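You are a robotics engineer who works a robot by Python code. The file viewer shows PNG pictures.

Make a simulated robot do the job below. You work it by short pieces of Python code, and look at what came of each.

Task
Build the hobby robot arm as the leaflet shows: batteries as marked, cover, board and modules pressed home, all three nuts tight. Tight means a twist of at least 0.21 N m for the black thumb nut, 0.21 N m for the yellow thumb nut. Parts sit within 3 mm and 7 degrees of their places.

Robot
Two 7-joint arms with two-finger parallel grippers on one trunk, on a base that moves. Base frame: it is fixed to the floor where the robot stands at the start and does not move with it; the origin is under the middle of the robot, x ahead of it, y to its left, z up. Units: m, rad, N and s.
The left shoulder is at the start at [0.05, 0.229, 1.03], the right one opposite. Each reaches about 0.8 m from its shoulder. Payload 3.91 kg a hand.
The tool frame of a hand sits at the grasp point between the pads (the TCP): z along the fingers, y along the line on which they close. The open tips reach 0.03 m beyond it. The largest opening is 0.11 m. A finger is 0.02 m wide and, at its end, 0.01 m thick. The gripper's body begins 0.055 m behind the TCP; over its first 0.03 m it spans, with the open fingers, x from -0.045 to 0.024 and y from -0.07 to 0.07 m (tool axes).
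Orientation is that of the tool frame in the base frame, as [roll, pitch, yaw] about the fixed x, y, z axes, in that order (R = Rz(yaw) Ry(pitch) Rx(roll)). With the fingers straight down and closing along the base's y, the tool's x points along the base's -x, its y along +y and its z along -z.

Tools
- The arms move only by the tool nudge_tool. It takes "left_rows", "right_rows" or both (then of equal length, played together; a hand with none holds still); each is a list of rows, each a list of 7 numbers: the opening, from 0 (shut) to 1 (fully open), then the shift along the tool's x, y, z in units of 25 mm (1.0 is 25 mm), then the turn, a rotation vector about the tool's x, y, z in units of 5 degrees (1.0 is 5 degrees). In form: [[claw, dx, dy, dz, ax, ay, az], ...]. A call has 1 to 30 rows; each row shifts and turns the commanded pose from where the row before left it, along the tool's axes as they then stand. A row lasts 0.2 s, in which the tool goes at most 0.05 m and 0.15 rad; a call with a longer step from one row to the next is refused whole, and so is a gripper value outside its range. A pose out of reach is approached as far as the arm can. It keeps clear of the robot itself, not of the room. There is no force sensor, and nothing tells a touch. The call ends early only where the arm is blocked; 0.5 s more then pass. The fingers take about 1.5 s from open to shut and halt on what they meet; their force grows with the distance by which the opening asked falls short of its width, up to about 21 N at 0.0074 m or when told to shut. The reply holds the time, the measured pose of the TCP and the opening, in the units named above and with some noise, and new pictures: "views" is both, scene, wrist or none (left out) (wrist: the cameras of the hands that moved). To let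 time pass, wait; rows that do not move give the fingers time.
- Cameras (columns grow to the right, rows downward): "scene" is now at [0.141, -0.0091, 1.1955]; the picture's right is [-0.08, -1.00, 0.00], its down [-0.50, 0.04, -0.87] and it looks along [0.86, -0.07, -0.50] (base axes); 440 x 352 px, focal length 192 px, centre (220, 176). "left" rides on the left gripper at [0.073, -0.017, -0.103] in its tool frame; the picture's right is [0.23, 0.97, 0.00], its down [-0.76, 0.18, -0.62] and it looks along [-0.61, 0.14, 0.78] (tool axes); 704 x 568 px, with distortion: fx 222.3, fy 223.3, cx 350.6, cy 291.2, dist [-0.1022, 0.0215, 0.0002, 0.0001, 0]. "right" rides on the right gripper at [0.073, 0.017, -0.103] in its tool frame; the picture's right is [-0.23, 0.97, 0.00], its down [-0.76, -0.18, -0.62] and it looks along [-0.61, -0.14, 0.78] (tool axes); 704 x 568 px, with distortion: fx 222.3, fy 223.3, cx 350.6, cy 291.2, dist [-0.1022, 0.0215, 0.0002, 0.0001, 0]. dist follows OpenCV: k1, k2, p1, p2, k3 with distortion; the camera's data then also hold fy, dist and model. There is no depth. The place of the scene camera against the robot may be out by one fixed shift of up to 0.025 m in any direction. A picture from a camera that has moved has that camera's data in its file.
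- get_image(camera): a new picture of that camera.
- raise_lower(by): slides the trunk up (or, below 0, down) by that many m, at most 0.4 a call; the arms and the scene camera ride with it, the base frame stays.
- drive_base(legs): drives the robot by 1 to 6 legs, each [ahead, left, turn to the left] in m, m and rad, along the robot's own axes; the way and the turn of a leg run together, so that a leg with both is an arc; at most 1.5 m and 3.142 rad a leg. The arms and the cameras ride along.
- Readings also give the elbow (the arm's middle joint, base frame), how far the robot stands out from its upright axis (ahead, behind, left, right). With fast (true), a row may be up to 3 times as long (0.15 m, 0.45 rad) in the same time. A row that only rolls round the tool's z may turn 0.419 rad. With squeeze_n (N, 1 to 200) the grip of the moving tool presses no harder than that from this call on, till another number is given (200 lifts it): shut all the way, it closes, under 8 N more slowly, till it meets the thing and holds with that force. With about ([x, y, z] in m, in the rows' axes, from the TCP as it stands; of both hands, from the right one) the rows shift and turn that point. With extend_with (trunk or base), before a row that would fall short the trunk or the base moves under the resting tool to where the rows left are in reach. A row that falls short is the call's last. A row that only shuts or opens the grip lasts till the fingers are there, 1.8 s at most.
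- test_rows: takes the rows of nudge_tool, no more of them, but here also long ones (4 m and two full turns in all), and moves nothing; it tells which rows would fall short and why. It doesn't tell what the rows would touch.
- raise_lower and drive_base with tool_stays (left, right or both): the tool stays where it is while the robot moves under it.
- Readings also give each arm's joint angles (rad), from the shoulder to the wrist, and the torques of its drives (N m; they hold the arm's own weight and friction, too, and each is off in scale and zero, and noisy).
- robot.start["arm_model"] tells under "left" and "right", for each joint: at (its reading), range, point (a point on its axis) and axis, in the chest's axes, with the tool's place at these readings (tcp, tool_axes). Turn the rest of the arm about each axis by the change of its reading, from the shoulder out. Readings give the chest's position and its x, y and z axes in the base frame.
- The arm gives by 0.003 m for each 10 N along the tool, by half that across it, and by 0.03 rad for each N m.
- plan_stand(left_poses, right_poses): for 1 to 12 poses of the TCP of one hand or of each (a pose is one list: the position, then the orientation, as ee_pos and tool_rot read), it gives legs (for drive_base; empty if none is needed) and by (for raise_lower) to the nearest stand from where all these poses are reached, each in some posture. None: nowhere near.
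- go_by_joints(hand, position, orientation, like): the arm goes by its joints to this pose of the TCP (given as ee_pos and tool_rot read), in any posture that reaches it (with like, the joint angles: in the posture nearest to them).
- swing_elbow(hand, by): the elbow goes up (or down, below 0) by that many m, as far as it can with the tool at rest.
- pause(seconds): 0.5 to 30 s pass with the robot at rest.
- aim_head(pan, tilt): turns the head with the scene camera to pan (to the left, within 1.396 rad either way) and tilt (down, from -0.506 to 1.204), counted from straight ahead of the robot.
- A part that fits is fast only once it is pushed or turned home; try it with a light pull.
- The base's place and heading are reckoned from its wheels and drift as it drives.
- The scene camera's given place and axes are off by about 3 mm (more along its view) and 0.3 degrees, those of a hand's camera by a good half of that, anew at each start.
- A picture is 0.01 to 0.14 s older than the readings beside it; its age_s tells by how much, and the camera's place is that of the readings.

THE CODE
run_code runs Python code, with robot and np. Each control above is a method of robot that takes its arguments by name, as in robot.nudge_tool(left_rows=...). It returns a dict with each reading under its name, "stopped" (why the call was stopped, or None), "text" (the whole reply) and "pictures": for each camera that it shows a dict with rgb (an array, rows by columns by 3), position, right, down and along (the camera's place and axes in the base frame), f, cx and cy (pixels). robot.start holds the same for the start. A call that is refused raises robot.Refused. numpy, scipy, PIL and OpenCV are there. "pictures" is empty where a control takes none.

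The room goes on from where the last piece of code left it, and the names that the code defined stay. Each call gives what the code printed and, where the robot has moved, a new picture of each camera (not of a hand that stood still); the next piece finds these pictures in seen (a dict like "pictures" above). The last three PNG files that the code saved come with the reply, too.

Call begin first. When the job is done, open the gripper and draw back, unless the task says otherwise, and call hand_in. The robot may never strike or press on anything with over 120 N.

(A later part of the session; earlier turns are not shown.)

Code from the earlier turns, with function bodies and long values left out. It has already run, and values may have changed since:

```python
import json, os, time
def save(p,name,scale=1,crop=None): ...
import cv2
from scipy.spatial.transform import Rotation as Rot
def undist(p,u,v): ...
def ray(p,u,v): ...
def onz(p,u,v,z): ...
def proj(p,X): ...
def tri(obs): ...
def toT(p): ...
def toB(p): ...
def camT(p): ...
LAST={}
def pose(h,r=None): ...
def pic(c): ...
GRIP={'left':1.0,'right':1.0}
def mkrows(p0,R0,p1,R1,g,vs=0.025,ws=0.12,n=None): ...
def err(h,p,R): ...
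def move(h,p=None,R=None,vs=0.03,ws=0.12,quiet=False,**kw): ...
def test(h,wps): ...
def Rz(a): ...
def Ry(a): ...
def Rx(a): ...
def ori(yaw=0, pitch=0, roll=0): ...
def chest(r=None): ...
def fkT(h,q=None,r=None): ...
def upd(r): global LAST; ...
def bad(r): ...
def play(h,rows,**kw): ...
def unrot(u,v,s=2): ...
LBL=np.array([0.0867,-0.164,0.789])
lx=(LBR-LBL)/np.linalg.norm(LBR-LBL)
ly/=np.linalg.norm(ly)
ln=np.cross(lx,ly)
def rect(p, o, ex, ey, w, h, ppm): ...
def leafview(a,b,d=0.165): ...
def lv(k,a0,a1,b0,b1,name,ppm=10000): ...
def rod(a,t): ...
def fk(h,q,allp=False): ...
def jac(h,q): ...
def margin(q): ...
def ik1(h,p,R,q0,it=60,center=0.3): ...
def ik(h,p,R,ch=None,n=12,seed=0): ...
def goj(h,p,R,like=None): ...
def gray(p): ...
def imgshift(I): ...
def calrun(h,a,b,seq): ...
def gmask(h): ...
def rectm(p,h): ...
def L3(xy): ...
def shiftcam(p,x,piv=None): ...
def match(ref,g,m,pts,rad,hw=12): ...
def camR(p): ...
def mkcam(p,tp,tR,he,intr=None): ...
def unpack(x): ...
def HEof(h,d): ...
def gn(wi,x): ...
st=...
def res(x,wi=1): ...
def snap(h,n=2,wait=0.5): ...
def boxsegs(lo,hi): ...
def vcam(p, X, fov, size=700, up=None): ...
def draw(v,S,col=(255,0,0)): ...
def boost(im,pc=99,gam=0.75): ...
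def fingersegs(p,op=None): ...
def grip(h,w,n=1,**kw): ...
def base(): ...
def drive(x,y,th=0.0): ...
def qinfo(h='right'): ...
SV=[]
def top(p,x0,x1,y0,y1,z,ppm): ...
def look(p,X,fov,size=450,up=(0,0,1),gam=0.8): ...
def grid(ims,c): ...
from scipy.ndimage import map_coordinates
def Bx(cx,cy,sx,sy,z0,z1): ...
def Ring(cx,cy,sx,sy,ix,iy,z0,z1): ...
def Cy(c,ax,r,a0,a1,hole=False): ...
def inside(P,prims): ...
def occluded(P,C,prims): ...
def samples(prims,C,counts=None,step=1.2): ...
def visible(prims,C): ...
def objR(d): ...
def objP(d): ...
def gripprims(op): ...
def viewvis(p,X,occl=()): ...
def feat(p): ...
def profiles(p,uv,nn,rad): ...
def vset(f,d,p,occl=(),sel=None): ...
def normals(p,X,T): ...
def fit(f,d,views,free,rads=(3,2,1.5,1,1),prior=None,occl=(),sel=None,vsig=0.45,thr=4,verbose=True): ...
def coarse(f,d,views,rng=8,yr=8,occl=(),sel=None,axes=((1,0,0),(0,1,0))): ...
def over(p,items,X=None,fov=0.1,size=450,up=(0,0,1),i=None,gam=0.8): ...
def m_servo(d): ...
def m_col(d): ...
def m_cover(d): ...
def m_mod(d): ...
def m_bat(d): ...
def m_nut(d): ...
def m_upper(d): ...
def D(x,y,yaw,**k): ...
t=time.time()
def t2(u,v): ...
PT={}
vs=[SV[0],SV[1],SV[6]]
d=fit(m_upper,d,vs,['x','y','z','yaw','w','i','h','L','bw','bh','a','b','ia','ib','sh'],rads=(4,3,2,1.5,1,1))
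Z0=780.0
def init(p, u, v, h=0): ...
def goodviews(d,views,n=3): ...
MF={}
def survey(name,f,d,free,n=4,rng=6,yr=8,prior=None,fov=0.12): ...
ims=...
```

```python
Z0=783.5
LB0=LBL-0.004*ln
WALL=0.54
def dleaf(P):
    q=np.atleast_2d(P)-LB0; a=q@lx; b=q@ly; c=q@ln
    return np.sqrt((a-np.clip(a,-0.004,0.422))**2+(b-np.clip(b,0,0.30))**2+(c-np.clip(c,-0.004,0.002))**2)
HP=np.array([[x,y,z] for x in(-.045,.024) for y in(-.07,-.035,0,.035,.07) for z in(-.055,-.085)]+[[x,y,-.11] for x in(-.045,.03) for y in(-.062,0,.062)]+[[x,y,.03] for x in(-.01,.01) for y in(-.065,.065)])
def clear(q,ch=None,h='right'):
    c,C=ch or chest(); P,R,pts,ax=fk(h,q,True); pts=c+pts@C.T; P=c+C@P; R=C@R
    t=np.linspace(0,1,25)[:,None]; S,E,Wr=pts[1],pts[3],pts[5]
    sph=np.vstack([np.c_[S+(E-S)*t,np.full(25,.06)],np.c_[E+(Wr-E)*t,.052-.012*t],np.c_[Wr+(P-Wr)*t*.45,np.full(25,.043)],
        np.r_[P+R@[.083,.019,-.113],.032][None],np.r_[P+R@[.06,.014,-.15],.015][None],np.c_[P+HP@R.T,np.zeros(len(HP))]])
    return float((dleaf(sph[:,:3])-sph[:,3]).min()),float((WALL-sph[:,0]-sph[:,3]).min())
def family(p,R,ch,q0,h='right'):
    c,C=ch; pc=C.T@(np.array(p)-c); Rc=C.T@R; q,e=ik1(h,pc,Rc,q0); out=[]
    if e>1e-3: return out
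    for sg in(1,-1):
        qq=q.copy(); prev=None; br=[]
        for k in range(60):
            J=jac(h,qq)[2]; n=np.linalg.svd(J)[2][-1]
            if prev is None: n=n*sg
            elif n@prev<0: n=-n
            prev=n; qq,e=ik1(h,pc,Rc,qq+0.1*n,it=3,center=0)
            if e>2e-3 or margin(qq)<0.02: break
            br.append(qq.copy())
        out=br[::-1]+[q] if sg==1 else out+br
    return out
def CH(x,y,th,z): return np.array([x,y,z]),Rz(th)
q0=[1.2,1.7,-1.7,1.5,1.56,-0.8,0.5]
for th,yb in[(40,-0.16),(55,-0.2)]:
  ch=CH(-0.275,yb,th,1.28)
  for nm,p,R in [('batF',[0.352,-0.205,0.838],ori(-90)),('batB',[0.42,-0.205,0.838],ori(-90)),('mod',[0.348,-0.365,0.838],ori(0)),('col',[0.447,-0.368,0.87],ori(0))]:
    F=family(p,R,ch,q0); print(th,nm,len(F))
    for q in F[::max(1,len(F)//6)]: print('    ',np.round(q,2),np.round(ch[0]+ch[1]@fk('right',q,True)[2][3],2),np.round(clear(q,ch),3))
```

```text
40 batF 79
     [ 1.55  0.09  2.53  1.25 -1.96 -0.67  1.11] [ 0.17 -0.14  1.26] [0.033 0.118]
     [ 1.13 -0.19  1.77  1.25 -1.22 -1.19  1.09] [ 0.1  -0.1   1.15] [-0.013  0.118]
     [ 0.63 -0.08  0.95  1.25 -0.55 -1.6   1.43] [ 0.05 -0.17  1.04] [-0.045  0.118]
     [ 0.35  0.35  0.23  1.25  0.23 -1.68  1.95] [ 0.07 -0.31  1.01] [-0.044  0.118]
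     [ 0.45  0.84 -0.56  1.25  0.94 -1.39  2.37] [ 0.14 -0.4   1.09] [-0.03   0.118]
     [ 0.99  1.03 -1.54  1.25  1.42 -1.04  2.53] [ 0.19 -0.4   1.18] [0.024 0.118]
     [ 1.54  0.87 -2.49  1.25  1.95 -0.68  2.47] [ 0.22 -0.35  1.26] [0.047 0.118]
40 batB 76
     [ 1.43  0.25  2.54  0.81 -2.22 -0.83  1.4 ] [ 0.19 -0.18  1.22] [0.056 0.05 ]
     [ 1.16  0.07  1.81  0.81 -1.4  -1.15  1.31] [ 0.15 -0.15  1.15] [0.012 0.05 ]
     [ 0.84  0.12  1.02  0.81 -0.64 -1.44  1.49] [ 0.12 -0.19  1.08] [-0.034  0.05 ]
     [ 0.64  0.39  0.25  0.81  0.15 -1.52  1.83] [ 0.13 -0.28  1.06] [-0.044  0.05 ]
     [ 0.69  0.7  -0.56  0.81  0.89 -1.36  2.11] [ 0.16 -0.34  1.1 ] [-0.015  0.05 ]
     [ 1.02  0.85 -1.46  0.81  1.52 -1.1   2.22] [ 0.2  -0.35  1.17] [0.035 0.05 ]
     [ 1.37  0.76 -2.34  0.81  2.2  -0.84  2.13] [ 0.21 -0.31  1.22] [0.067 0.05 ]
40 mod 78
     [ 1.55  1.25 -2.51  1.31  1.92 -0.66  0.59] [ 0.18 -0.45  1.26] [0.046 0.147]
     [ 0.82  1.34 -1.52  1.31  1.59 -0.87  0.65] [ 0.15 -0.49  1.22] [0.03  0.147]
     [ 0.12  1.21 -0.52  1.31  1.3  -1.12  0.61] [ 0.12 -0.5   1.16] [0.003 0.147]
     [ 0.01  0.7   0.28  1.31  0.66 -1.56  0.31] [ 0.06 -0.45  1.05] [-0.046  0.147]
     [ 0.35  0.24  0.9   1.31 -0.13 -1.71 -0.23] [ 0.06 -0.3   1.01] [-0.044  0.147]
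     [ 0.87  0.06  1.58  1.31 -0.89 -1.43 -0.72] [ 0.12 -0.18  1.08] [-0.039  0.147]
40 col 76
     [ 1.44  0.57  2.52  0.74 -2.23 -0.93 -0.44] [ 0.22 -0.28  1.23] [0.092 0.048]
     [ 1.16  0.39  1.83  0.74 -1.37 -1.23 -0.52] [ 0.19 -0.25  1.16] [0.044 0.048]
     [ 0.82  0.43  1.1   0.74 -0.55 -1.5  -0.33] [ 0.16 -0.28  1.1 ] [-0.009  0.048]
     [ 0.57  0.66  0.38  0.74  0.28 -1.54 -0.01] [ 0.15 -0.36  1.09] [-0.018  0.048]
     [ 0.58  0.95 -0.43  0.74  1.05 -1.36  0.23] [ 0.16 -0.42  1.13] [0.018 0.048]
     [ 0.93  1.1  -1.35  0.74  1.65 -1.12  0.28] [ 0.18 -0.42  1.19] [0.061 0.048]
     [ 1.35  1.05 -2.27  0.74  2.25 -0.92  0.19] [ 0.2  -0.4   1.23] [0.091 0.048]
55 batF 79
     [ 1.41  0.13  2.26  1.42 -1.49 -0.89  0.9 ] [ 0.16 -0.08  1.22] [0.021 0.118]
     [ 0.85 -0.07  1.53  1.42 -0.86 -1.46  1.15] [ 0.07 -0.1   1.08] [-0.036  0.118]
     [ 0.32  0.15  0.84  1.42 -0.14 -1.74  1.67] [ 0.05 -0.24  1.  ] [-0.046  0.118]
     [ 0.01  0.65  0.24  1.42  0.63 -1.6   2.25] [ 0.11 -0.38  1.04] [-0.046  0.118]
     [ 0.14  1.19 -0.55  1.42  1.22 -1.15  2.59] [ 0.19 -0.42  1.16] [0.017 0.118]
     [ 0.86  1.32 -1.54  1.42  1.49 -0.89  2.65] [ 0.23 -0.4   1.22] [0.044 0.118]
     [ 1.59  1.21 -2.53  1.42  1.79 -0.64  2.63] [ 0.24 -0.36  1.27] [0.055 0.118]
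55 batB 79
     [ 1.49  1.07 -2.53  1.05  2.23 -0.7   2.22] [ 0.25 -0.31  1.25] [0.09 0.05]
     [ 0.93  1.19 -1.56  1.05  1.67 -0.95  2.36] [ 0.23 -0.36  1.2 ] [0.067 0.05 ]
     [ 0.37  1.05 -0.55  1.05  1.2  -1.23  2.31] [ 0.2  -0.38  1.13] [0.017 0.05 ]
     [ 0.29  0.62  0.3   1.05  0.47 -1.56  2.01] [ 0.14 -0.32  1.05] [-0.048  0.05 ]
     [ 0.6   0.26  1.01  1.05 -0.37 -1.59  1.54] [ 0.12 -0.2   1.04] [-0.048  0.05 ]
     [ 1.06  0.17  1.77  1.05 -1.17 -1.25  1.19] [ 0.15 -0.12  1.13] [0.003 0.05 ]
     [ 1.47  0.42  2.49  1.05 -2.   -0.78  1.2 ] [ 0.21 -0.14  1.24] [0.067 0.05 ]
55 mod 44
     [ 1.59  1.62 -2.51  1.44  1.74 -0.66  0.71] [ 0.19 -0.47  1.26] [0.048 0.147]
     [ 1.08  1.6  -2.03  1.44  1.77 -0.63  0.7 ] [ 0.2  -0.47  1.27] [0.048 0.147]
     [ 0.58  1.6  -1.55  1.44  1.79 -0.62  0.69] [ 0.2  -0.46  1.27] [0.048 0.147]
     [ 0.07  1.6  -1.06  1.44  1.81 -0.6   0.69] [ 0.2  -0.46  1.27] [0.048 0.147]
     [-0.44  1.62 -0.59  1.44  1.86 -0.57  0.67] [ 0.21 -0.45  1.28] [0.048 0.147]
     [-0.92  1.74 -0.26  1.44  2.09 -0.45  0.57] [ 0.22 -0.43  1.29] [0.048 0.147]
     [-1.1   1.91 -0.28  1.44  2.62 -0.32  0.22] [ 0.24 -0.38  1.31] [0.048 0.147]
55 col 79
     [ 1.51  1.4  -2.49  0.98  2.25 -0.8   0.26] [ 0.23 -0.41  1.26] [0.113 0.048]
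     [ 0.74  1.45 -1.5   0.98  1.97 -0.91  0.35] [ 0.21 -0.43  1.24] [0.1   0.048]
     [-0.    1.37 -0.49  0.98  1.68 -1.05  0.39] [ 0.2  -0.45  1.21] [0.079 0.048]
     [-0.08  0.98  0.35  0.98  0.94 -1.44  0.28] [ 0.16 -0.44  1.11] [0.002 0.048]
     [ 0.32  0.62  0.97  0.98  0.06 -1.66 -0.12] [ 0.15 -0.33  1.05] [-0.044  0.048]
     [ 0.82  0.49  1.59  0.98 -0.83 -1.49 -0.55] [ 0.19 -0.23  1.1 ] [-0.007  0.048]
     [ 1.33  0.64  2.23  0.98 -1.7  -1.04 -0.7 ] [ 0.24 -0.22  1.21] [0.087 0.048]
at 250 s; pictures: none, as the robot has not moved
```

```python
def predict(p,R,h='right',n=None):
    p0,R0=pose(h); c,C=chest(); q=np.array(LAST[h+'_joint angles']); rv=Rot.from_matrix(R0.T@R).as_rotvec()
    n=n or max(2,int(np.linalg.norm(p-p0)/0.015)+1,int(np.linalg.norm(rv)/0.1)+1); cl=[]; mg=[]; em=0
    for t in np.linspace(0,1,n+1)[1:]:
        q,e=ik1(h,C.T@(p0+(p-p0)*t-c),C.T@R0@Rot.from_rotvec(rv*t).as_matrix(),q,it=4,center=0); em=max(em,e); cl.append(clear(q,h=h)); mg.append(margin(q))
    return np.min(cl,0),min(mg),em,q
class Halt(Exception): pass
def go(p=None,R=None,h='right',cmin=0.012,wmin=0.004,chunk=0.09,vs=0.03,ws=0.13,quiet=True):
    p0,R0=pose(h); p=p0 if p is None else np.array(p,float); R=R0 if R is None else R
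    cl,mg,em,q=predict(p,R,h)
    if cl[0]<cmin or cl[1]<wmin or em>0.004: raise Halt(f'predicted clear {cl} margin {mg:.2f} ikerr {em:.4f} q {np.round(q,2)}')
    rv=Rot.from_matrix(R0.T@R).as_rotvec(); n=1 if cl[0]>0.07 else max(1,int(np.ceil(np.linalg.norm(p-p0)/chunk)),int(np.ceil(np.linalg.norm(rv)/0.8)))
    for k in range(1,n+1):
        pk=p0+(p-p0)*k/n; Rk=R0@Rot.from_rotvec(rv*k/n).as_matrix()
        if k>1:
            cl,mg,em,q=predict(pk,Rk,h)
            if cl[0]<cmin or cl[1]<wmin: raise Halt(f'on the way: clear {cl}')
        r=move(h,pk,Rk,vs=vs,ws=ws,quiet=True)
        if bad(r): raise Halt('short')
    if not quiet: st(h)
    return r
def st(h='right'):
    q=np.array(LAST[h+'_joint angles']); p,R=pose(h)
    print('p',np.round(p*1e3,1),'yaw',round(float(np.degrees(np.arctan2(-R[0,1],R[1,1]))),1),'q',np.round(q,2),'clr',np.round(clear(q,h=h),3),'open',LAST[h+'_opening'])
go([0.2,-0.76,1.14],ori(0,0),quiet=False)
upd(robot.raise_lower(by=0.03))
r=upd(robot.drive_base(legs=[[0,0,0.17]])); print(base()); st()
drive(-0.275,-0.19,base()[2]); st()
robot.aim_head(pan=-0.8,tilt=0.75)
go([0.36,-0.3,1.14],ori(0,0),quiet=False)
BV=[snap('right')]
```

```text
p [ 198.5 -759.9 1139.8] yaw 0.3 q [ 1.06  2.38 -1.14  2.07  1.92 -1.45  0.45] clr [0.117 0.295] open 0.11
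[-0.2743 -0.4431  0.8748]
p [ 246.2 -673.9 1170.9] yaw 10.1 q [ 1.07  2.37 -1.14  2.07  1.92 -1.46  0.46] clr [0.096 0.237] open 0.11
base [-0.2762 -0.1918  0.8695] chest z 1.28
p [ 243.4 -424.3 1170.7] yaw 9.8 q [ 1.07  2.37 -1.14  2.07  1.92 -1.46  0.46] clr [0.092 0.241] open 0.11
p [ 360.9 -300.6 1139.7] yaw -0.3 q [ 0.8   1.76 -0.77  1.7   1.7  -1.59  0.87] clr [0.13  0.134] open 0.11
at 260 s; pictures: scene, right, left
```

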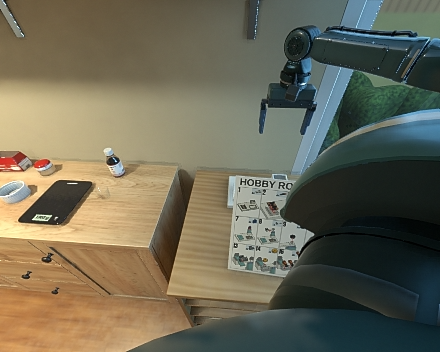

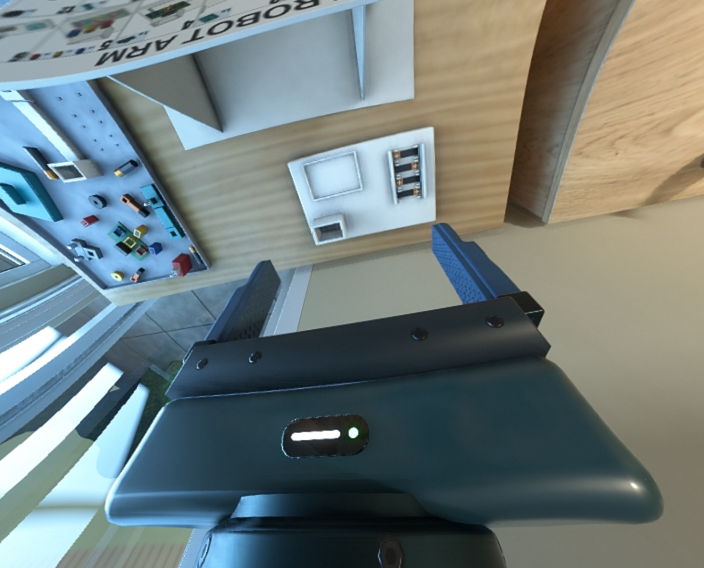

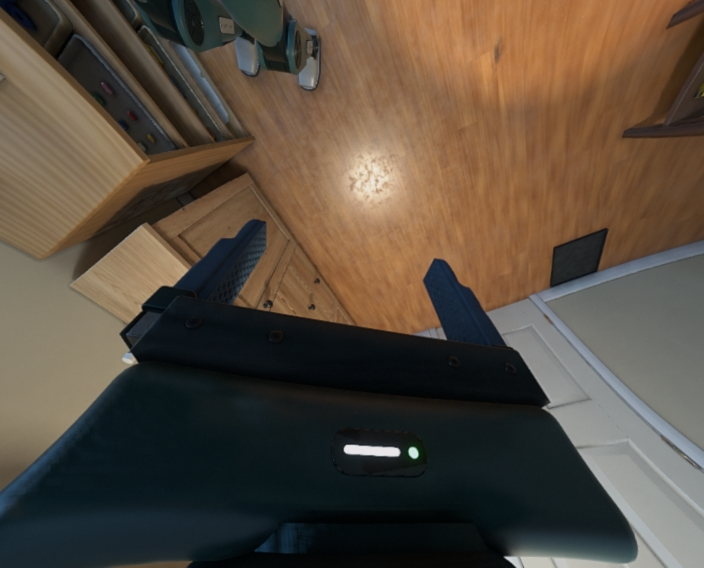

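```python
for p,R in [([0.41,-0.28,1.0],ori(0,0)),([0.40,-0.21,0.9],ori(0,0)),([0.39,-0.21,0.88],ori(-90,0)),([0.39,-0.3,0.92],ori(-90,0)),([0.40,-0.35,0.92],ori(0,0)),([0.40,-0.33,0.93],ori(70,0)),([0.39,-0.23,0.9],ori(90,0)),([0.41,-0.28,0.95],ori(0,0))]:
    go(p,R,quiet=False); BV.append(snap('right'))
save(grid([look(BV[i],[0.385,-0.205,0.805],0.13,660) for i in (2,3,7)]+[look(BV[5],[0.40,-0.35,0.805],0.2,660)],2),'a.png')
```

```text
p [ 410.6 -279.7 1000.7] yaw -0.2 q [ 0.68  1.49 -0.89  1.43  1.53 -1.35  0.79] clr [0.082 0.085] open 0.11
p [ 400.8 -211.3  901.1] yaw 0.1 q [ 0.7   1.22 -1.    1.28  1.38 -1.24  0.88] clr [0.051 0.095] open 0.11
p [ 391.4 -211.3  882.5] yaw -90.1 q [ 0.63  1.19 -0.96  1.29  1.34 -1.22  2.47] clr [0.056 0.08 ] open 0.11
p [ 390.2 -299.8  922.6] yaw -89.9 q [ 0.48  1.48 -0.93  1.42  1.54 -1.12  2.36] clr [0.095 0.08 ] open 0.11
p [ 401.4 -352.2  919.9] yaw 0.1 q [ 0.38  1.56 -0.95  1.36  1.7  -1.01  0.62] clr [0.056 0.095] open 0.11
p [ 398.9 -329.   929.9] yaw 69.4 q [ 0.4   1.53 -0.89  1.38  1.63 -1.09 -0.52] clr [0.097 0.06 ] open 0.11
p [ 391.3 -228.7  898.7] yaw 90.0 q [ 0.6   1.26 -0.93  1.35  1.38 -1.22 -0.68] clr [0.07  0.079] open 0.11
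p [ 409.7 -278.   950.2] yaw -0.1 q [ 0.53  1.42 -0.83  1.37  1.49 -1.26  0.78] clr [0.061 0.086] open 0.11
at 285 s; pictures: scene, right, a.png
```

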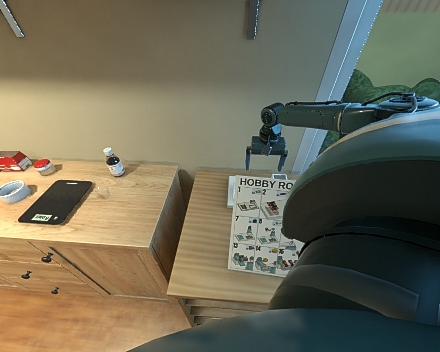

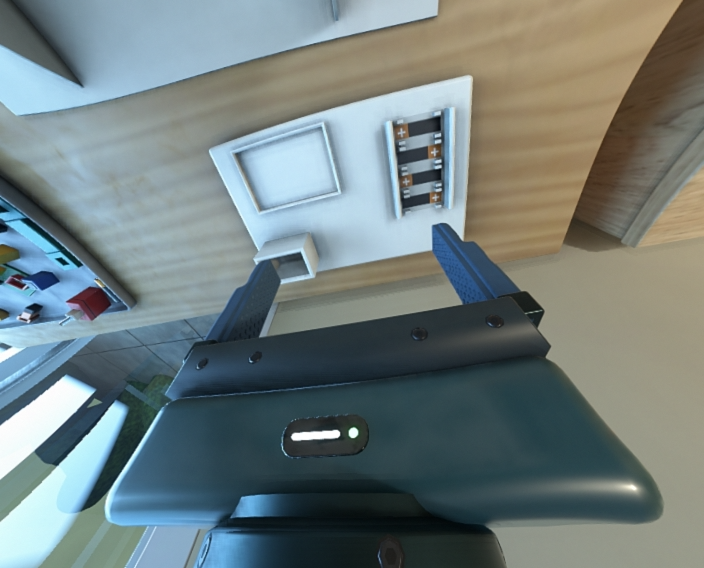

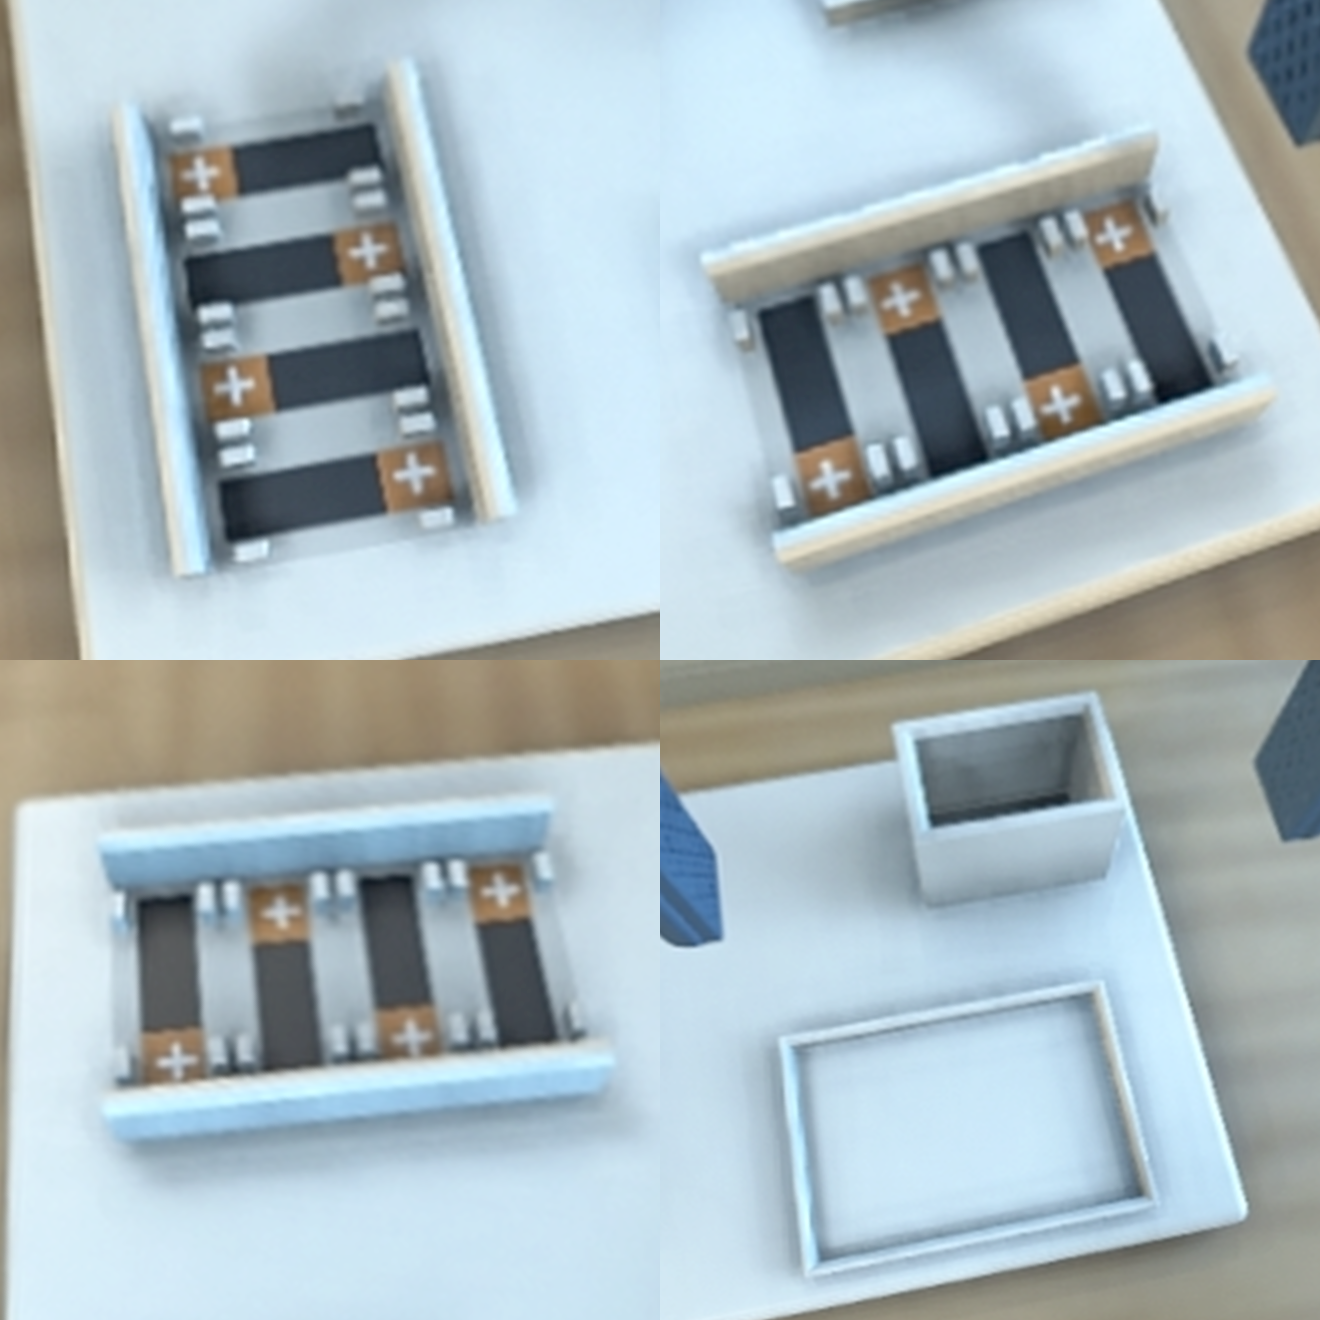

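```python
def m_plate(d):
    o=[Bx(0,0,d['a'],d['b'],-d['t'],0)]+Ring(d['sx'],d['sy'],d['sa'],d['sb'],d['sia'],d['sib'],0,d['sh'])+Ring(d['fx'],d['fy'],d['fa'],d['fb'],d['fia'],d['fib'],0,d['fh'])
    o+=[Bx(d['bx'],d['by']+s*(d['bi']+d['bt'])/2,d['bl'],d['bt'],0,d['bh']) for s in(1,-1)]
    o+=[Bx(d['bx']+(k-1.5)*d['bp'],d['by'],d['mw'],d['ml'],0,0.2) for k in range(4)]
    return o
PL=dict(x=404,y=-282,z=800,yaw=0,a=170,b=260,t=20,sx=45,sy=-85,sa=38,sb=58,sia=30,sib=50,sh=40,fx=-43,fy=-55,fa=64,fb=94,fia=59,fib=89,fh=7,bx=-18,by=78,bi=52,bt=4,bl=92,bh=15,bp=23,mw=13,ml=50)
vs=BV[1:]
best=None
for z in(796,799,802,805):
    e=coarse(m_plate,dict(PL,z=z),vs[:4],10,2); print(z,e['x'],e['y'],e['yaw'],e['_sc'])
    if best is None or e['_sc']>best['_sc']: best=e
d=fit(m_plate,best,vs,['x','y','z','yaw','a','b','sh','bh','fh'],rads=(5,4,3))
d=fit(m_plate,d,vs,[k for k in PL]+['rx','ry'] if not d.update(rx=0,ry=0) else 0,rads=(3,2,1.5,1,1)); print(d['_off']); PL=d
save(grid([over(vs[i],[(m_plate,d)],X=np.array(X),fov=f,i=i,size=660) for i,X,f in((2,[0.385,-0.205,0.805],0.14),(4,[0.40,-0.35,0.805],0.2))],2),'a.png')
```

```text
796 404.8333333333333 -281.1666666666667 0.0 13.562104535737884
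799 405.6666666666667 -280.3333333333333 0.0 14.963131414507991
802 405.6666666666667 -280.3333333333333 0.0 15.66441259492476
805 405.6666666666667 -279.5 0.0 14.665916247335359
x=405.90(0.16) y=-279.53(0.16) z=801.91(0.17) yaw=-0.37(0.01) a=169.15(0.09) b=258.40(0.09) sh=42.33(0.10) bh=14.55(0.09) fh=5.19(0.10) n 17689 res 0.7
x=404.84(0.19) y=-279.83(0.17) z=803.77(0.44) yaw=-0.40(0.02) a=167.18(0.33) b=256.70(0.48) t=31.84(1.83) sx=45.49(0.13) sy=-84.09(0.18) sa=38.93(0.12) sb=58.77(0.15) sia=30.74(0.15) sib=50.55(0.18) sh=42.40(0.16) fx=-42.04(0.10) fy=-54.51(0.12) fa=61.29(0.14) fb=95.31(0.20) fia=61.20(0.13) fib=91.10(0.20) fh=5.62(0.14) bx=-17.30(0.07) by=77.97(0.16) bi=50.12(0.11) bt=5.03(0.04) bl=91.05(0.21) bh=13.67(0.12) bp=22.86(0.04) mw=11.73(0.04) ml=50.45(0.15) rx=0.38(0.05) ry=-0.14(0.06) n 15352 res 0.17
[[-0.5406  1.272  -0.3914]
 [-0.014  -1.4339 -0.2095]
 [ 0.2993  0.0217 -0.1164]
 [ 1.0094  0.7476 -0.4574]
 [-0.4856  0.6565  0.7527]
 [ 0.2498 -0.0671 -0.4981]
 [ 0.3069 -0.6797  0.7535]
 [-0.8231 -0.5166  0.1631]]
at 285 s; pictures: a.png
```

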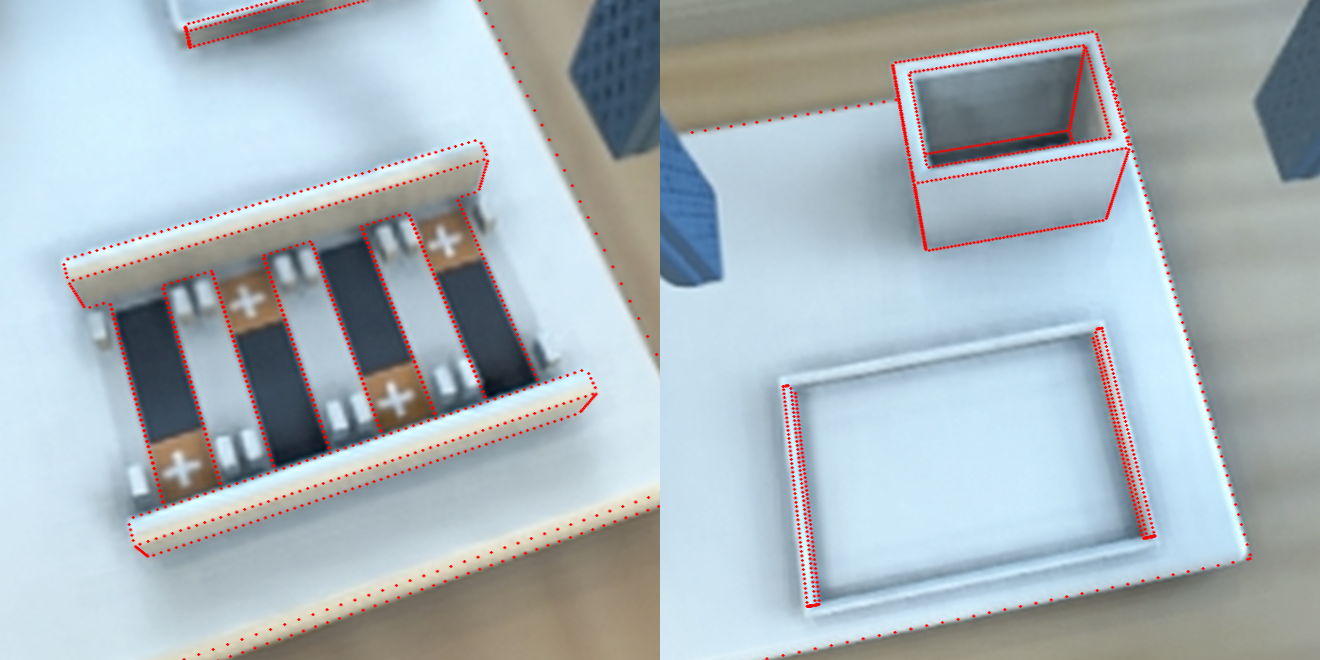

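```python
PL.update(sx=45,sy=-85,fx=-43,fy=-55,bx=-18,by=78,bp=23,rx=0,ry=0,t=20,z=802,x=405.5,y=-279.6,fa=65,fia=59,fb=95,fib=89,fh=6,a=169,b=259,bi=52,bt=4,ml=50)
d=fit(m_plate,PL,vs,['x','y','z','yaw','a','b','sa','sb','sia','sib','sh','fa','fb','fia','fib','fh','bi','bt','bl','bh','mw','ml'],rads=(1.5,1,1,1),prior=dict(fa=.3,fia=.3,fb=.3,fib=.3,fh=.5)); print(d['_off']); PL=d
for i,p in enumerate(vs):
    e=fit(m_plate,PL,[p],['x','y','z','yaw'],rads=(2,1.5,1),verbose=False); print(np.round([e['x']+PL['_off'][i][0],e['y']+PL['_off'][i][1],e['z']+PL['_off'][i][2],e['yaw']],2))
def ortho(p,d,cx,cy,z,w,h,ppm,i=None):
    R=objR(d); o=objP(d)+R@np.array([cx+h/2,cy+w/2,z])*1e-3-(d['_off'][i]*1e-3 if i is not None else 0)
    return boost(rect(p,o,-R[:,1],-R[:,0],w*1e-3,h*1e-3,ppm*1000),99.5,1.3)
save(grid([ortho(vs[1],PL,-18,78,5,75,110,6,1),ortho(vs[2],PL,-18,78,5,75,110,6,2),ortho(vs[6],PL,-18,78,5,75,110,6,6)],3),'a.png')
save(grid([over(vs[i],[(m_plate,d)],X=np.array(X),fov=f,i=i,size=600) for i,X,f in((3,[0.362,-0.335,0.805],0.13),(4,[0.362,-0.335,0.805],0.13))],2),'b.png')
```

```text
x=405.46(0.16) y=-279.66(0.16) z=803.17(0.18) yaw=-0.52(0.01) a=167.50(0.12) b=257.35(0.12) sa=39.00(0.09) sb=59.17(0.11) sia=30.67(0.13) sib=50.74(0.13) sh=42.16(0.11) fa=65.78(0.09) fb=95.13(0.10) fia=60.11(0.08) fib=89.16(0.13) fh=2.27(0.14) bi=50.55(0.06) bt=5.06(0.04) bl=91.51(0.13) bh=13.35(0.10) mw=11.79(0.03) ml=50.67(0.08) n 15060 res 0.2
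[[-0.5825  1.0503  0.0871]
 [-0.2247 -1.1319 -0.2661]
 [ 0.5139  0.9357  0.0989]
 [ 1.1158  0.9071 -0.368 ]
 [-0.6009  0.2464  0.4581]
 [ 0.3724 -0.2293 -0.9659]
 [ 0.2978 -1.0388  0.6255]
 [-0.8919 -0.7392  0.3283]]
[ 405.42 -279.66  803.14   -0.62]
[ 405.47 -279.63  803.09   -0.53]
[ 405.62 -279.66  803.03   -0.39]
[ 405.65 -279.58  803.15   -0.32]
[ 405.45 -279.63  803.01   -0.63]
[ 405.31 -279.77  803.64   -0.66]
[ 405.51 -279.67  803.1    -0.45]
[ 405.47 -279.66  803.08   -0.55]
at 285 s; pictures: a.png, b.png
```

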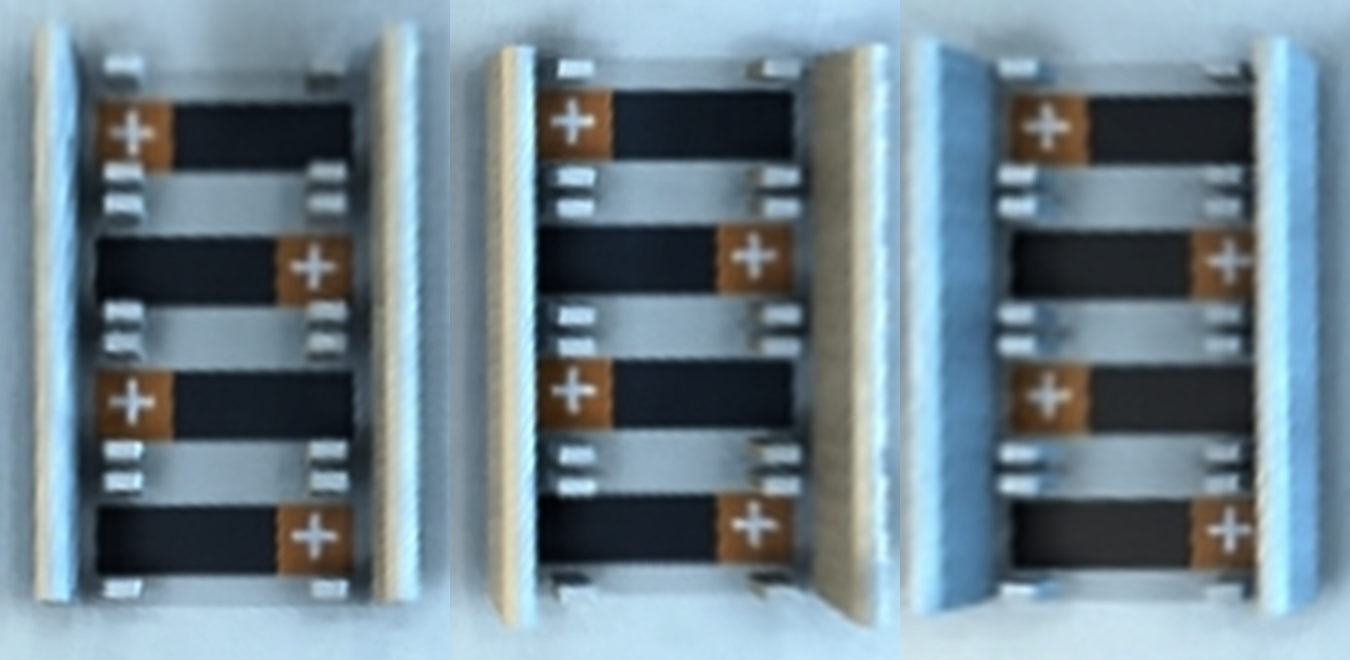

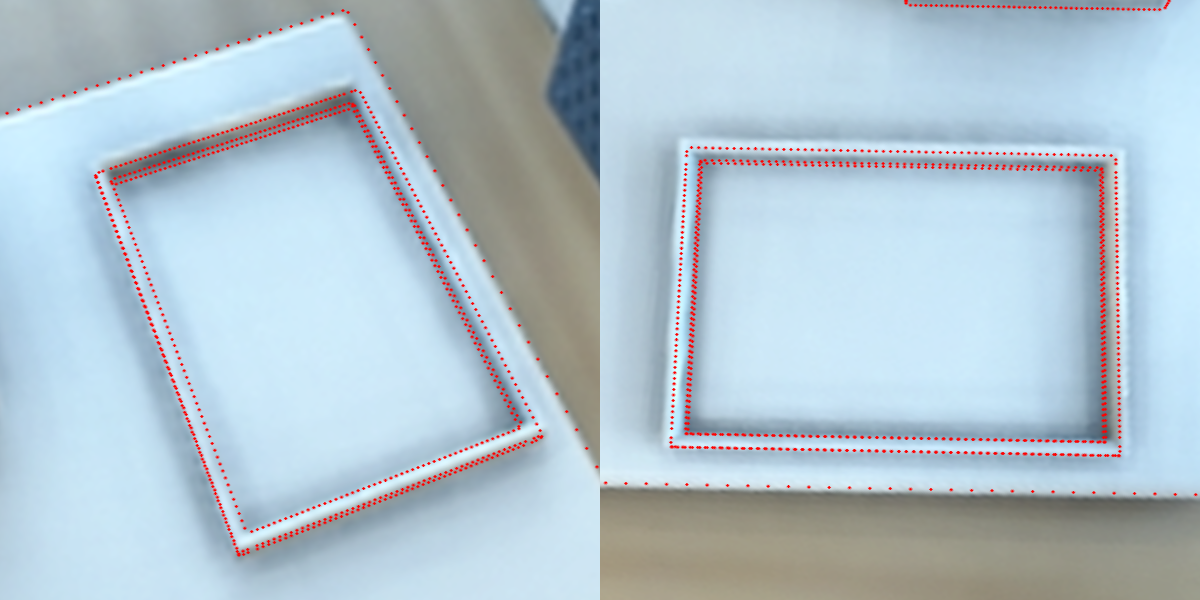

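```python
PL.update(ml=43.5,z=801.5,fh=8,fa=64,fia=59,fb=94,fib=89,a=169,b=259,bh=15,sh=43.5,bi=52,bt=4)
def m_marks(d): return [Bx(d['bx']+(k-1.5)*d['bp'],d['by'],d['mw'],d['ml'],0,0.2) for k in range(4)]
e=fit(m_marks,PL,vs,['x','y','z','yaw','bp','mw','ml'],rads=(2,1.5,1,1),occl=[(lambda d:m_plate(d)[1:11],PL)]); print(e['_off'])
PL.update({k:e[k] for k in('x','y','z','mw','ml')})
d=fit(m_plate,PL,vs,['x','y','z','yaw','a','b','sx','sy','fx','fy','sa','sb','sia','sib','sh','fa','fb','fia','fib','fh','bi','bt','bl','bh'],rads=(1.5,1,1,1),prior=dict(z=0.05,fa=.3,fia=.3,fb=.3,fib=.3,fh=.3)); print(d['_off']); PL=d
save(grid([over(vs[i],[(m_plate,d)],X=np.array(X),fov=f,i=i,size=450) for i,X,f in((3,[0.362,-0.335,0.805],0.13),(4,[0.362,-0.335,0.805],0.13),(6,[0.388,-0.2,0.805],0.13))],3),'b.png')
```

```text
x=405.53(0.19) y=-280.20(0.20) z=804.38(0.50) yaw=-0.40(0.06) bp=22.86(0.05) mw=11.72(0.04) ml=43.80(0.13) n 4534 res 0.13
[[-0.5781  1.3365 -0.1524]
 [-0.07   -1.5867  0.0295]
 [ 0.3058 -0.0757  0.0805]
 [ 1.0216  0.5089 -0.0352]
 [-0.459   0.5625  0.2944]
 [ 0.1283 -0.2449 -0.3291]
 [ 0.3663 -0.5218  0.3083]
 [-0.7151  0.0222 -0.2017]]
x=405.45(0.16) y=-280.12(0.16) z=804.32(0.05) yaw=-0.49(0.02) a=167.75(0.13) b=256.63(0.16) sx=44.89(0.09) sy=-84.65(0.09) fx=-42.83(0.06) fy=-55.54(0.07) sa=39.04(0.11) sb=59.40(0.14) sia=30.66(0.13) sib=50.96(0.14) sh=41.75(0.15) fa=65.97(0.07) fb=93.89(0.11) fia=60.34(0.07) fib=88.43(0.13) fh=7.90(0.14) bi=50.45(0.06) bt=5.01(0.04) bl=91.19(0.13) bh=13.49(0.10) n 14987 res 0.2
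[[-0.5701  0.9104  0.3709]
 [-0.0782  0.3981  0.2442]
 [ 0.4121  0.2773  0.8018]
 [ 1.0266  0.4716  0.4623]
 [-0.4406  0.231   1.0337]
 [ 0.2356 -0.451  -0.2211]
 [ 0.2409 -1.0789  1.1956]
 [-0.8263 -0.7582  0.5796]]
at 285 s; pictures: b.png
```

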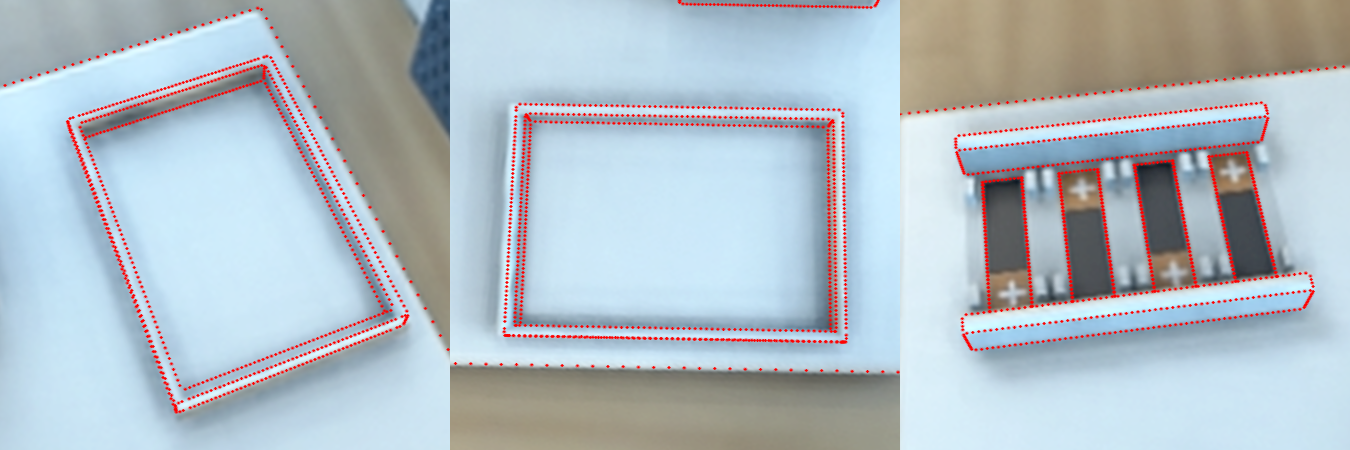

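```python
def nud(d=(0,0,0),w=(0,0,0),h='right',n=None,vs=0.01,**kw):
    # relative move in table axes; d in mm, w in degrees
    p0,R0=pose(h); d=np.array(d,float)*1e-3; R1=Rot.from_rotvec(np.radians(np.array(w,float))).as_matrix()@R0
    r=play(h,mkrows(p0,R0,p0+d,R1,GRIP[h],vs,0.1,n),**kw)
    return r
def tau(h='right',n=3):
    t=[LAST[h+'_joint torques']]
    for i in range(n-1): t.append(upd(robot.pause(seconds=0.5))[h+'_joint torques'])
    return np.mean(t,0)
def force(dt,h='right'):
    # force the tool exerts (table axes) from a change of torque
    c,C=chest(); J=jac(h,np.array(LAST[h+'_joint angles']))[2]; w=1/np.array([.5,.5,.35,.25,.12,.1,.08])
    A=(J.T*w[:,None]); reg=np.diag([.01,.01,.01,2,2,2]); x=np.linalg.solve(A.T@A+reg**2,A.T@(dt*w)); return C@x[:3],C@x[3:]
def reg(p,f=None,d=None,free=('x','y','z','yaw'),rads=(3,2,1.5,1),**kw):
    return fit(f or m_plate,d or PL,[p],list(free),rads=rads,verbose=False,**kw)
grip('right',0.0)
go([0.43,-0.275,0.86],ori(0,0)); go([0.43,-0.275,0.842],vs=0.01)
t0=tau(); zc=0
for i in range(13):
    nud((0,0,-1)); zc-=1; p=snap('right'); e=reg(p); F,M=force(tau(n=2)-t0)
    print(zc,'read',round(pose('right')[0][2]*1e3,1),'tip above plate (vision)',round(p['tp'][2]*1e3-30-e['z'],2),'xy',np.round(p['tp'][:2]*1e3-[e['x'],e['y']],2),'F',np.round(F,1))
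    if F[2]<-12: break
nud((0,0,25))
```

```text
-1 read 839.1 tip above plate (vision) 6.58 xy [24.96  5.11] F [ 0.9  0.4 -0.4]
-2 read 837.5 tip above plate (vision) 5.58 xy [24.91  5.13] F [ 1.2  0.  -0.9]
-3 read 838.4 tip above plate (vision) 4.16 xy [25.44  4.86] F [ 0.8  0.2 -0.3]
-4 read 837.3 tip above plate (vision) 3.14 xy [25.47  5.86] F [ 0.7  0.1 -0.3]
-5 read 835.7 tip above plate (vision) 2.16 xy [25.46  5.68] F [ 0.6  0.5 -0.7]
-6 read 835.1 tip above plate (vision) 1.14 xy [25.41  5.7 ] F [ 0.6  0.5 -0.6]
-7 read 835.1 tip above plate (vision) 1.17 xy [25.42  5.7 ] F [ 1.   0.5 -0.7]
-8 read 833.4 tip above plate (vision) 0.45 xy [25.53  5.75] F [-0.1  0.5 -2.2]
-9 read 833.4 tip above plate (vision) 0.5 xy [25.51  5.71] F [ 1.7  0.7 -5.1]
-10 read 833.4 tip above plate (vision) 0.49 xy [25.52  5.71] F [ 2.   0.8 -6.9]
-11 read 833.4 tip above plate (vision) 0.52 xy [25.51  5.7 ] F [ 2.5  0.9 -8.7]
-12 read 833.4 tip above plate (vision) 0.56 xy [25.5   5.67] F [  3.5   1.1 -10.8]
-13 read 833.4 tip above plate (vision) 0.69 xy [25.46  5.58] F [  4.1  -0.5 -12.6]
at 309 s; pictures: scene, right
```

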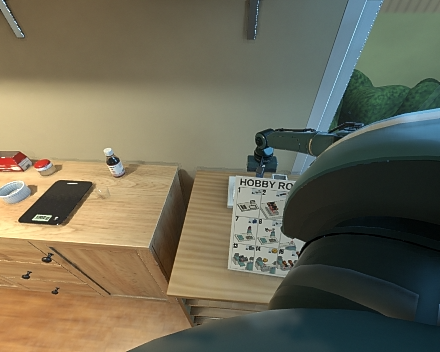

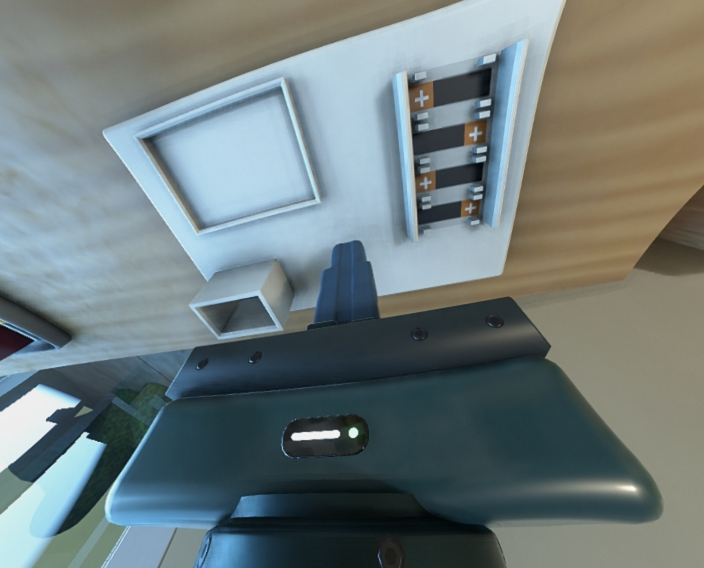

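```python
ims=[]
B=dict(r=7.2,L=49.5,cu=15)
ims+=survey('b1',m_bat,D(*init(SV[0],154,620,7),185,**B),['yaw','r','L','cu'],fov=0.08,n=3)[:1]
ims+=survey('b2',m_bat,D(*init(SV[0],518,728,7),-107,**B),['yaw','r','L','cu'],fov=0.08,n=3)[:1]
ims+=survey('b3',m_bat,D(*init(SV[0],792,861,7),184,**B),['yaw','r','L','cu'],fov=0.08,n=3)[:1]
ims+=survey('b4',m_bat,D(445,-706,87,**B),['yaw','r','L','cu'],fov=0.08,n=3,rng=12)[:1]
save(grid(ims,4),'a.png')
def yawof(h='right'):
    R=pose(h)[1]; return float(np.degrees(np.arctan2(-R[0,1],R[1,1])))
def to_tray(y=-0.44):
    p,R=pose('right'); go([max(p[0],0.36),p[1],max(p[2],0.93)] if p[2]>0.87 else [p[0],p[1],0.93],R)
    go([0.39,-0.36,1.03],R); drive(-0.275,y,base()[2])
to_tray(); st()
```

```text
b1: x=241.13(0.50) y=-724.87(0.38) z=782.31(1.30) yaw=186.44(0.26) r=6.73(0.07) L=48.05(0.31) cu=14.68(0.21) n 494 res 0.19
b2: x=195.97(0.29) y=-876.07(0.41) z=783.09(0.97) yaw=-110.02(0.30) r=6.34(0.08) L=47.77(0.28) cu=14.22(0.22) n 465 res 0.26
b3: x=141.10(0.28) y=-989.10(0.70) z=783.41(1.01) yaw=185.51(0.29) r=6.83(0.07) L=47.07(0.45) cu=14.52(0.43) n 507 res 0.13
b4: x=445.13(0.96) y=-702.98(0.52) z=784.95(1.33) yaw=84.77(0.19) r=6.71(0.06) L=46.69(0.42) cu=14.26(0.20) n 492 res 0.26
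base [-0.2784 -0.4383  0.8689] chest z 1.2794
p [ 386.  -606.4 1028.6] yaw -0.0 q [ 0.47  1.8  -0.91  1.54  1.81 -1.16  0.64] clr [0.102 0.108] open 0.0
at 314 s; pictures: scene, right, left, a.png
```

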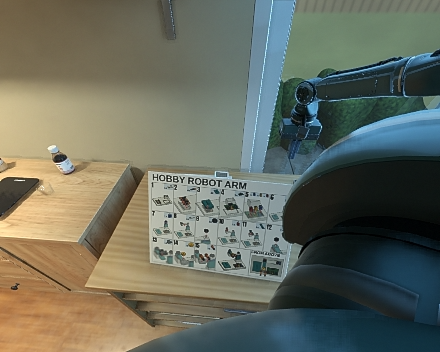

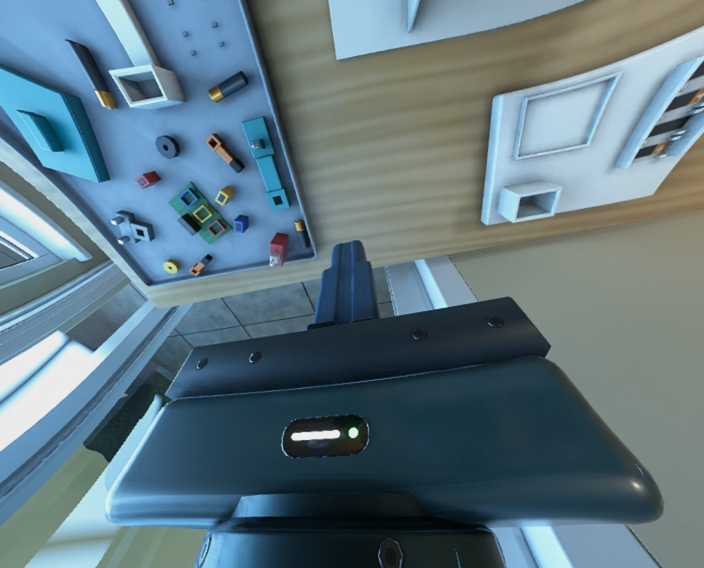

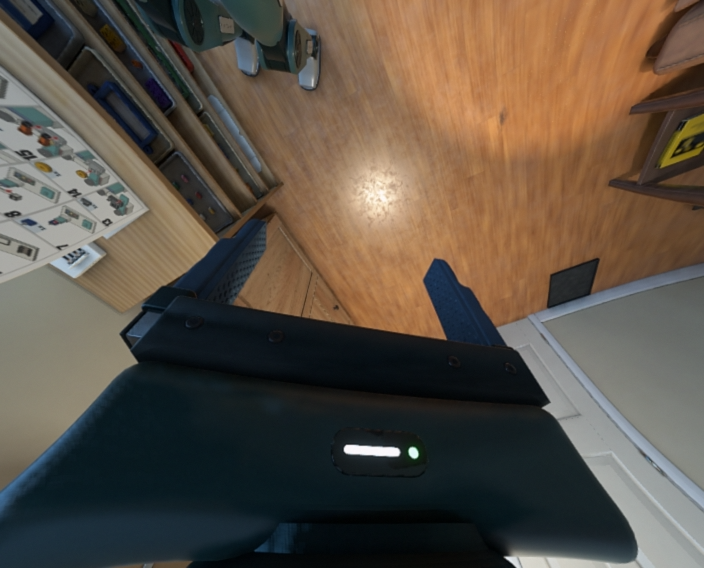

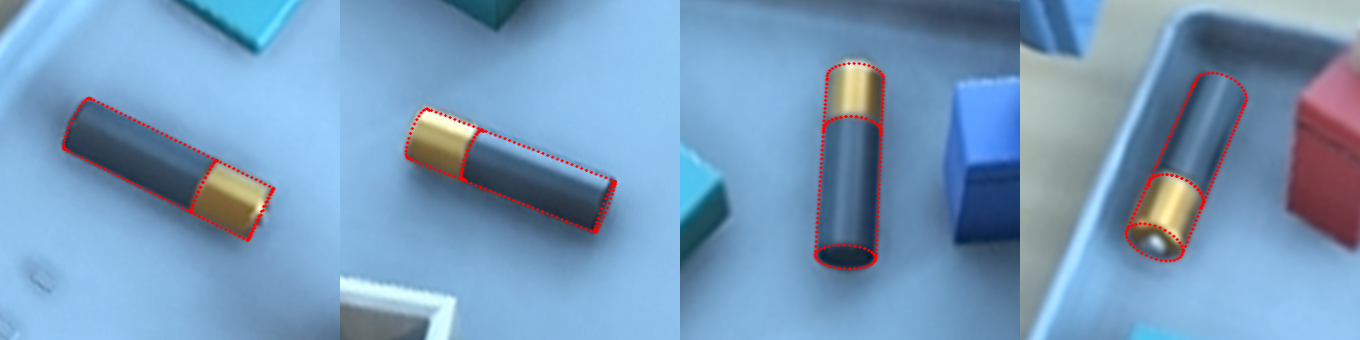

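```python
Z0=783.0
for k in('b1','b2','b3','b4'): PT[k].update(r=6.85,L=48.3,cu=14.6,z=Z0)
def rotvec_deg(Ra,Rb): return np.degrees(Rot.from_matrix(Ra@Rb.T).as_rotvec())
def locate(name,rng=5,yr=6,occl=(),free=('x','y','z','yaw'),p=None):
    p=p or snap('right'); f=MF[name]; d=dict(PT[name]); d['z']=Z0
    if rng: d=coarse(f,d,[p],rng,yr,occl)
    d=fit(f,d,[p],list(free),rads=(2.5,2,1.5,1),prior=dict(z=0.15),occl=occl,verbose=False); PT[name]=d; d['_p']=p
    return d,p
def gpose(d,g,gyaw,up=0,pitch=0,roll=0):
    return objP(d)+objR(d)@np.array(g,float)*1e-3+[0,0,up*1e-3], ori(d['yaw']+gyaw,pitch,roll)
def align(name,g,gyaw,up,pitch=0,roll=0,tol=0.5,n=4,rng=5,yr=6,**kw):
    for i in range(n):
        d,p=locate(name,rng if i==0 else 0,yr,**kw); P,R=gpose(d,g,gyaw,up,pitch,roll); e=(P-p['tp'])*1e3; w=rotvec_deg(R,p['tR'])
        if (np.linalg.norm(e[:2])<tol and abs(e[2])<1 and np.linalg.norm(w)<0.6) or i==n-1: break
        nud(e,w)
    print(name,'at',np.round([d['x'],d['y'],d['z'],d['yaw']],1),'left err',np.round(e,1),np.round(w,1),'res',round(d['_res'],2),'n',d['_n'],'it',i)
    return d,p
def down(dist,step=1.5,fmax=4,dirn=(0,0,-1),t0=None,verbose=True):
    dirn=np.array(dirn,float); done=0; log=[]
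    if t0 is None: nud(dirn*min(1,dist)); done=min(1,dist); t0=tau(n=3)
    F=np.zeros(3)
    while done<dist-1e-6:
        s=min(step,dist-done); nud(dirn*s); done+=s; F,M=force(tau(n=2)-t0); log.append((round(done,1),round(float(F@dirn),1)))
        if F@dirn>fmax: break
    if verbose: print('down',log,'F',np.round(F,1))
    return done,F,t0
def showpick(name,p,fov=0.09,size=500):
    d=PT[name]; v=over(p,[(MF[name],d)],X=p['tp']+p['tR']@[0,0,0.028],fov=fov,size=size,up=-p['tR'][:,0]); return v
grip('right',0.028)
g=(0,0.5,34.5); d=PT['b1']
go([0.3,-0.74,0.95],ori(40,0)); go(*gpose(d,g,-90,35),quiet=False)
d,p=align('b1',g,-90,22); a=showpick('b1',p)
nud((0,0,-14)); down(7)
d,p=align('b1',g,-90,0,rng=0)
save(grid([a,showpick('b1',p)],2),'a.png')
```

```text
p [ 241.7 -724.1  852.1] yaw 96.6 q [ 0.57  1.8  -1.8   1.7   1.76 -0.36 -1.08] clr [0.09  0.225] open 0.028
b1 at [ 238.7 -722.3  783.   186.3] left err [ 0.3  0.9 -0.1] [-0.1 -0.1  0.1] res 0.31 n 171 it 3
down [(2.5, -0.9), (4.0, 0.1), (5.5, -0.8), (7.0, 0.6)] F [ 0.4 -0.1 -0.6]
b1 at [ 238.8 -722.3  783.   186.4] left err [ 0.2 -0.4 -0.6] [-0.1 -0.1  0.2] res 0.27 n 167 it 1
at 331 s; pictures: scene, right, a.png
```

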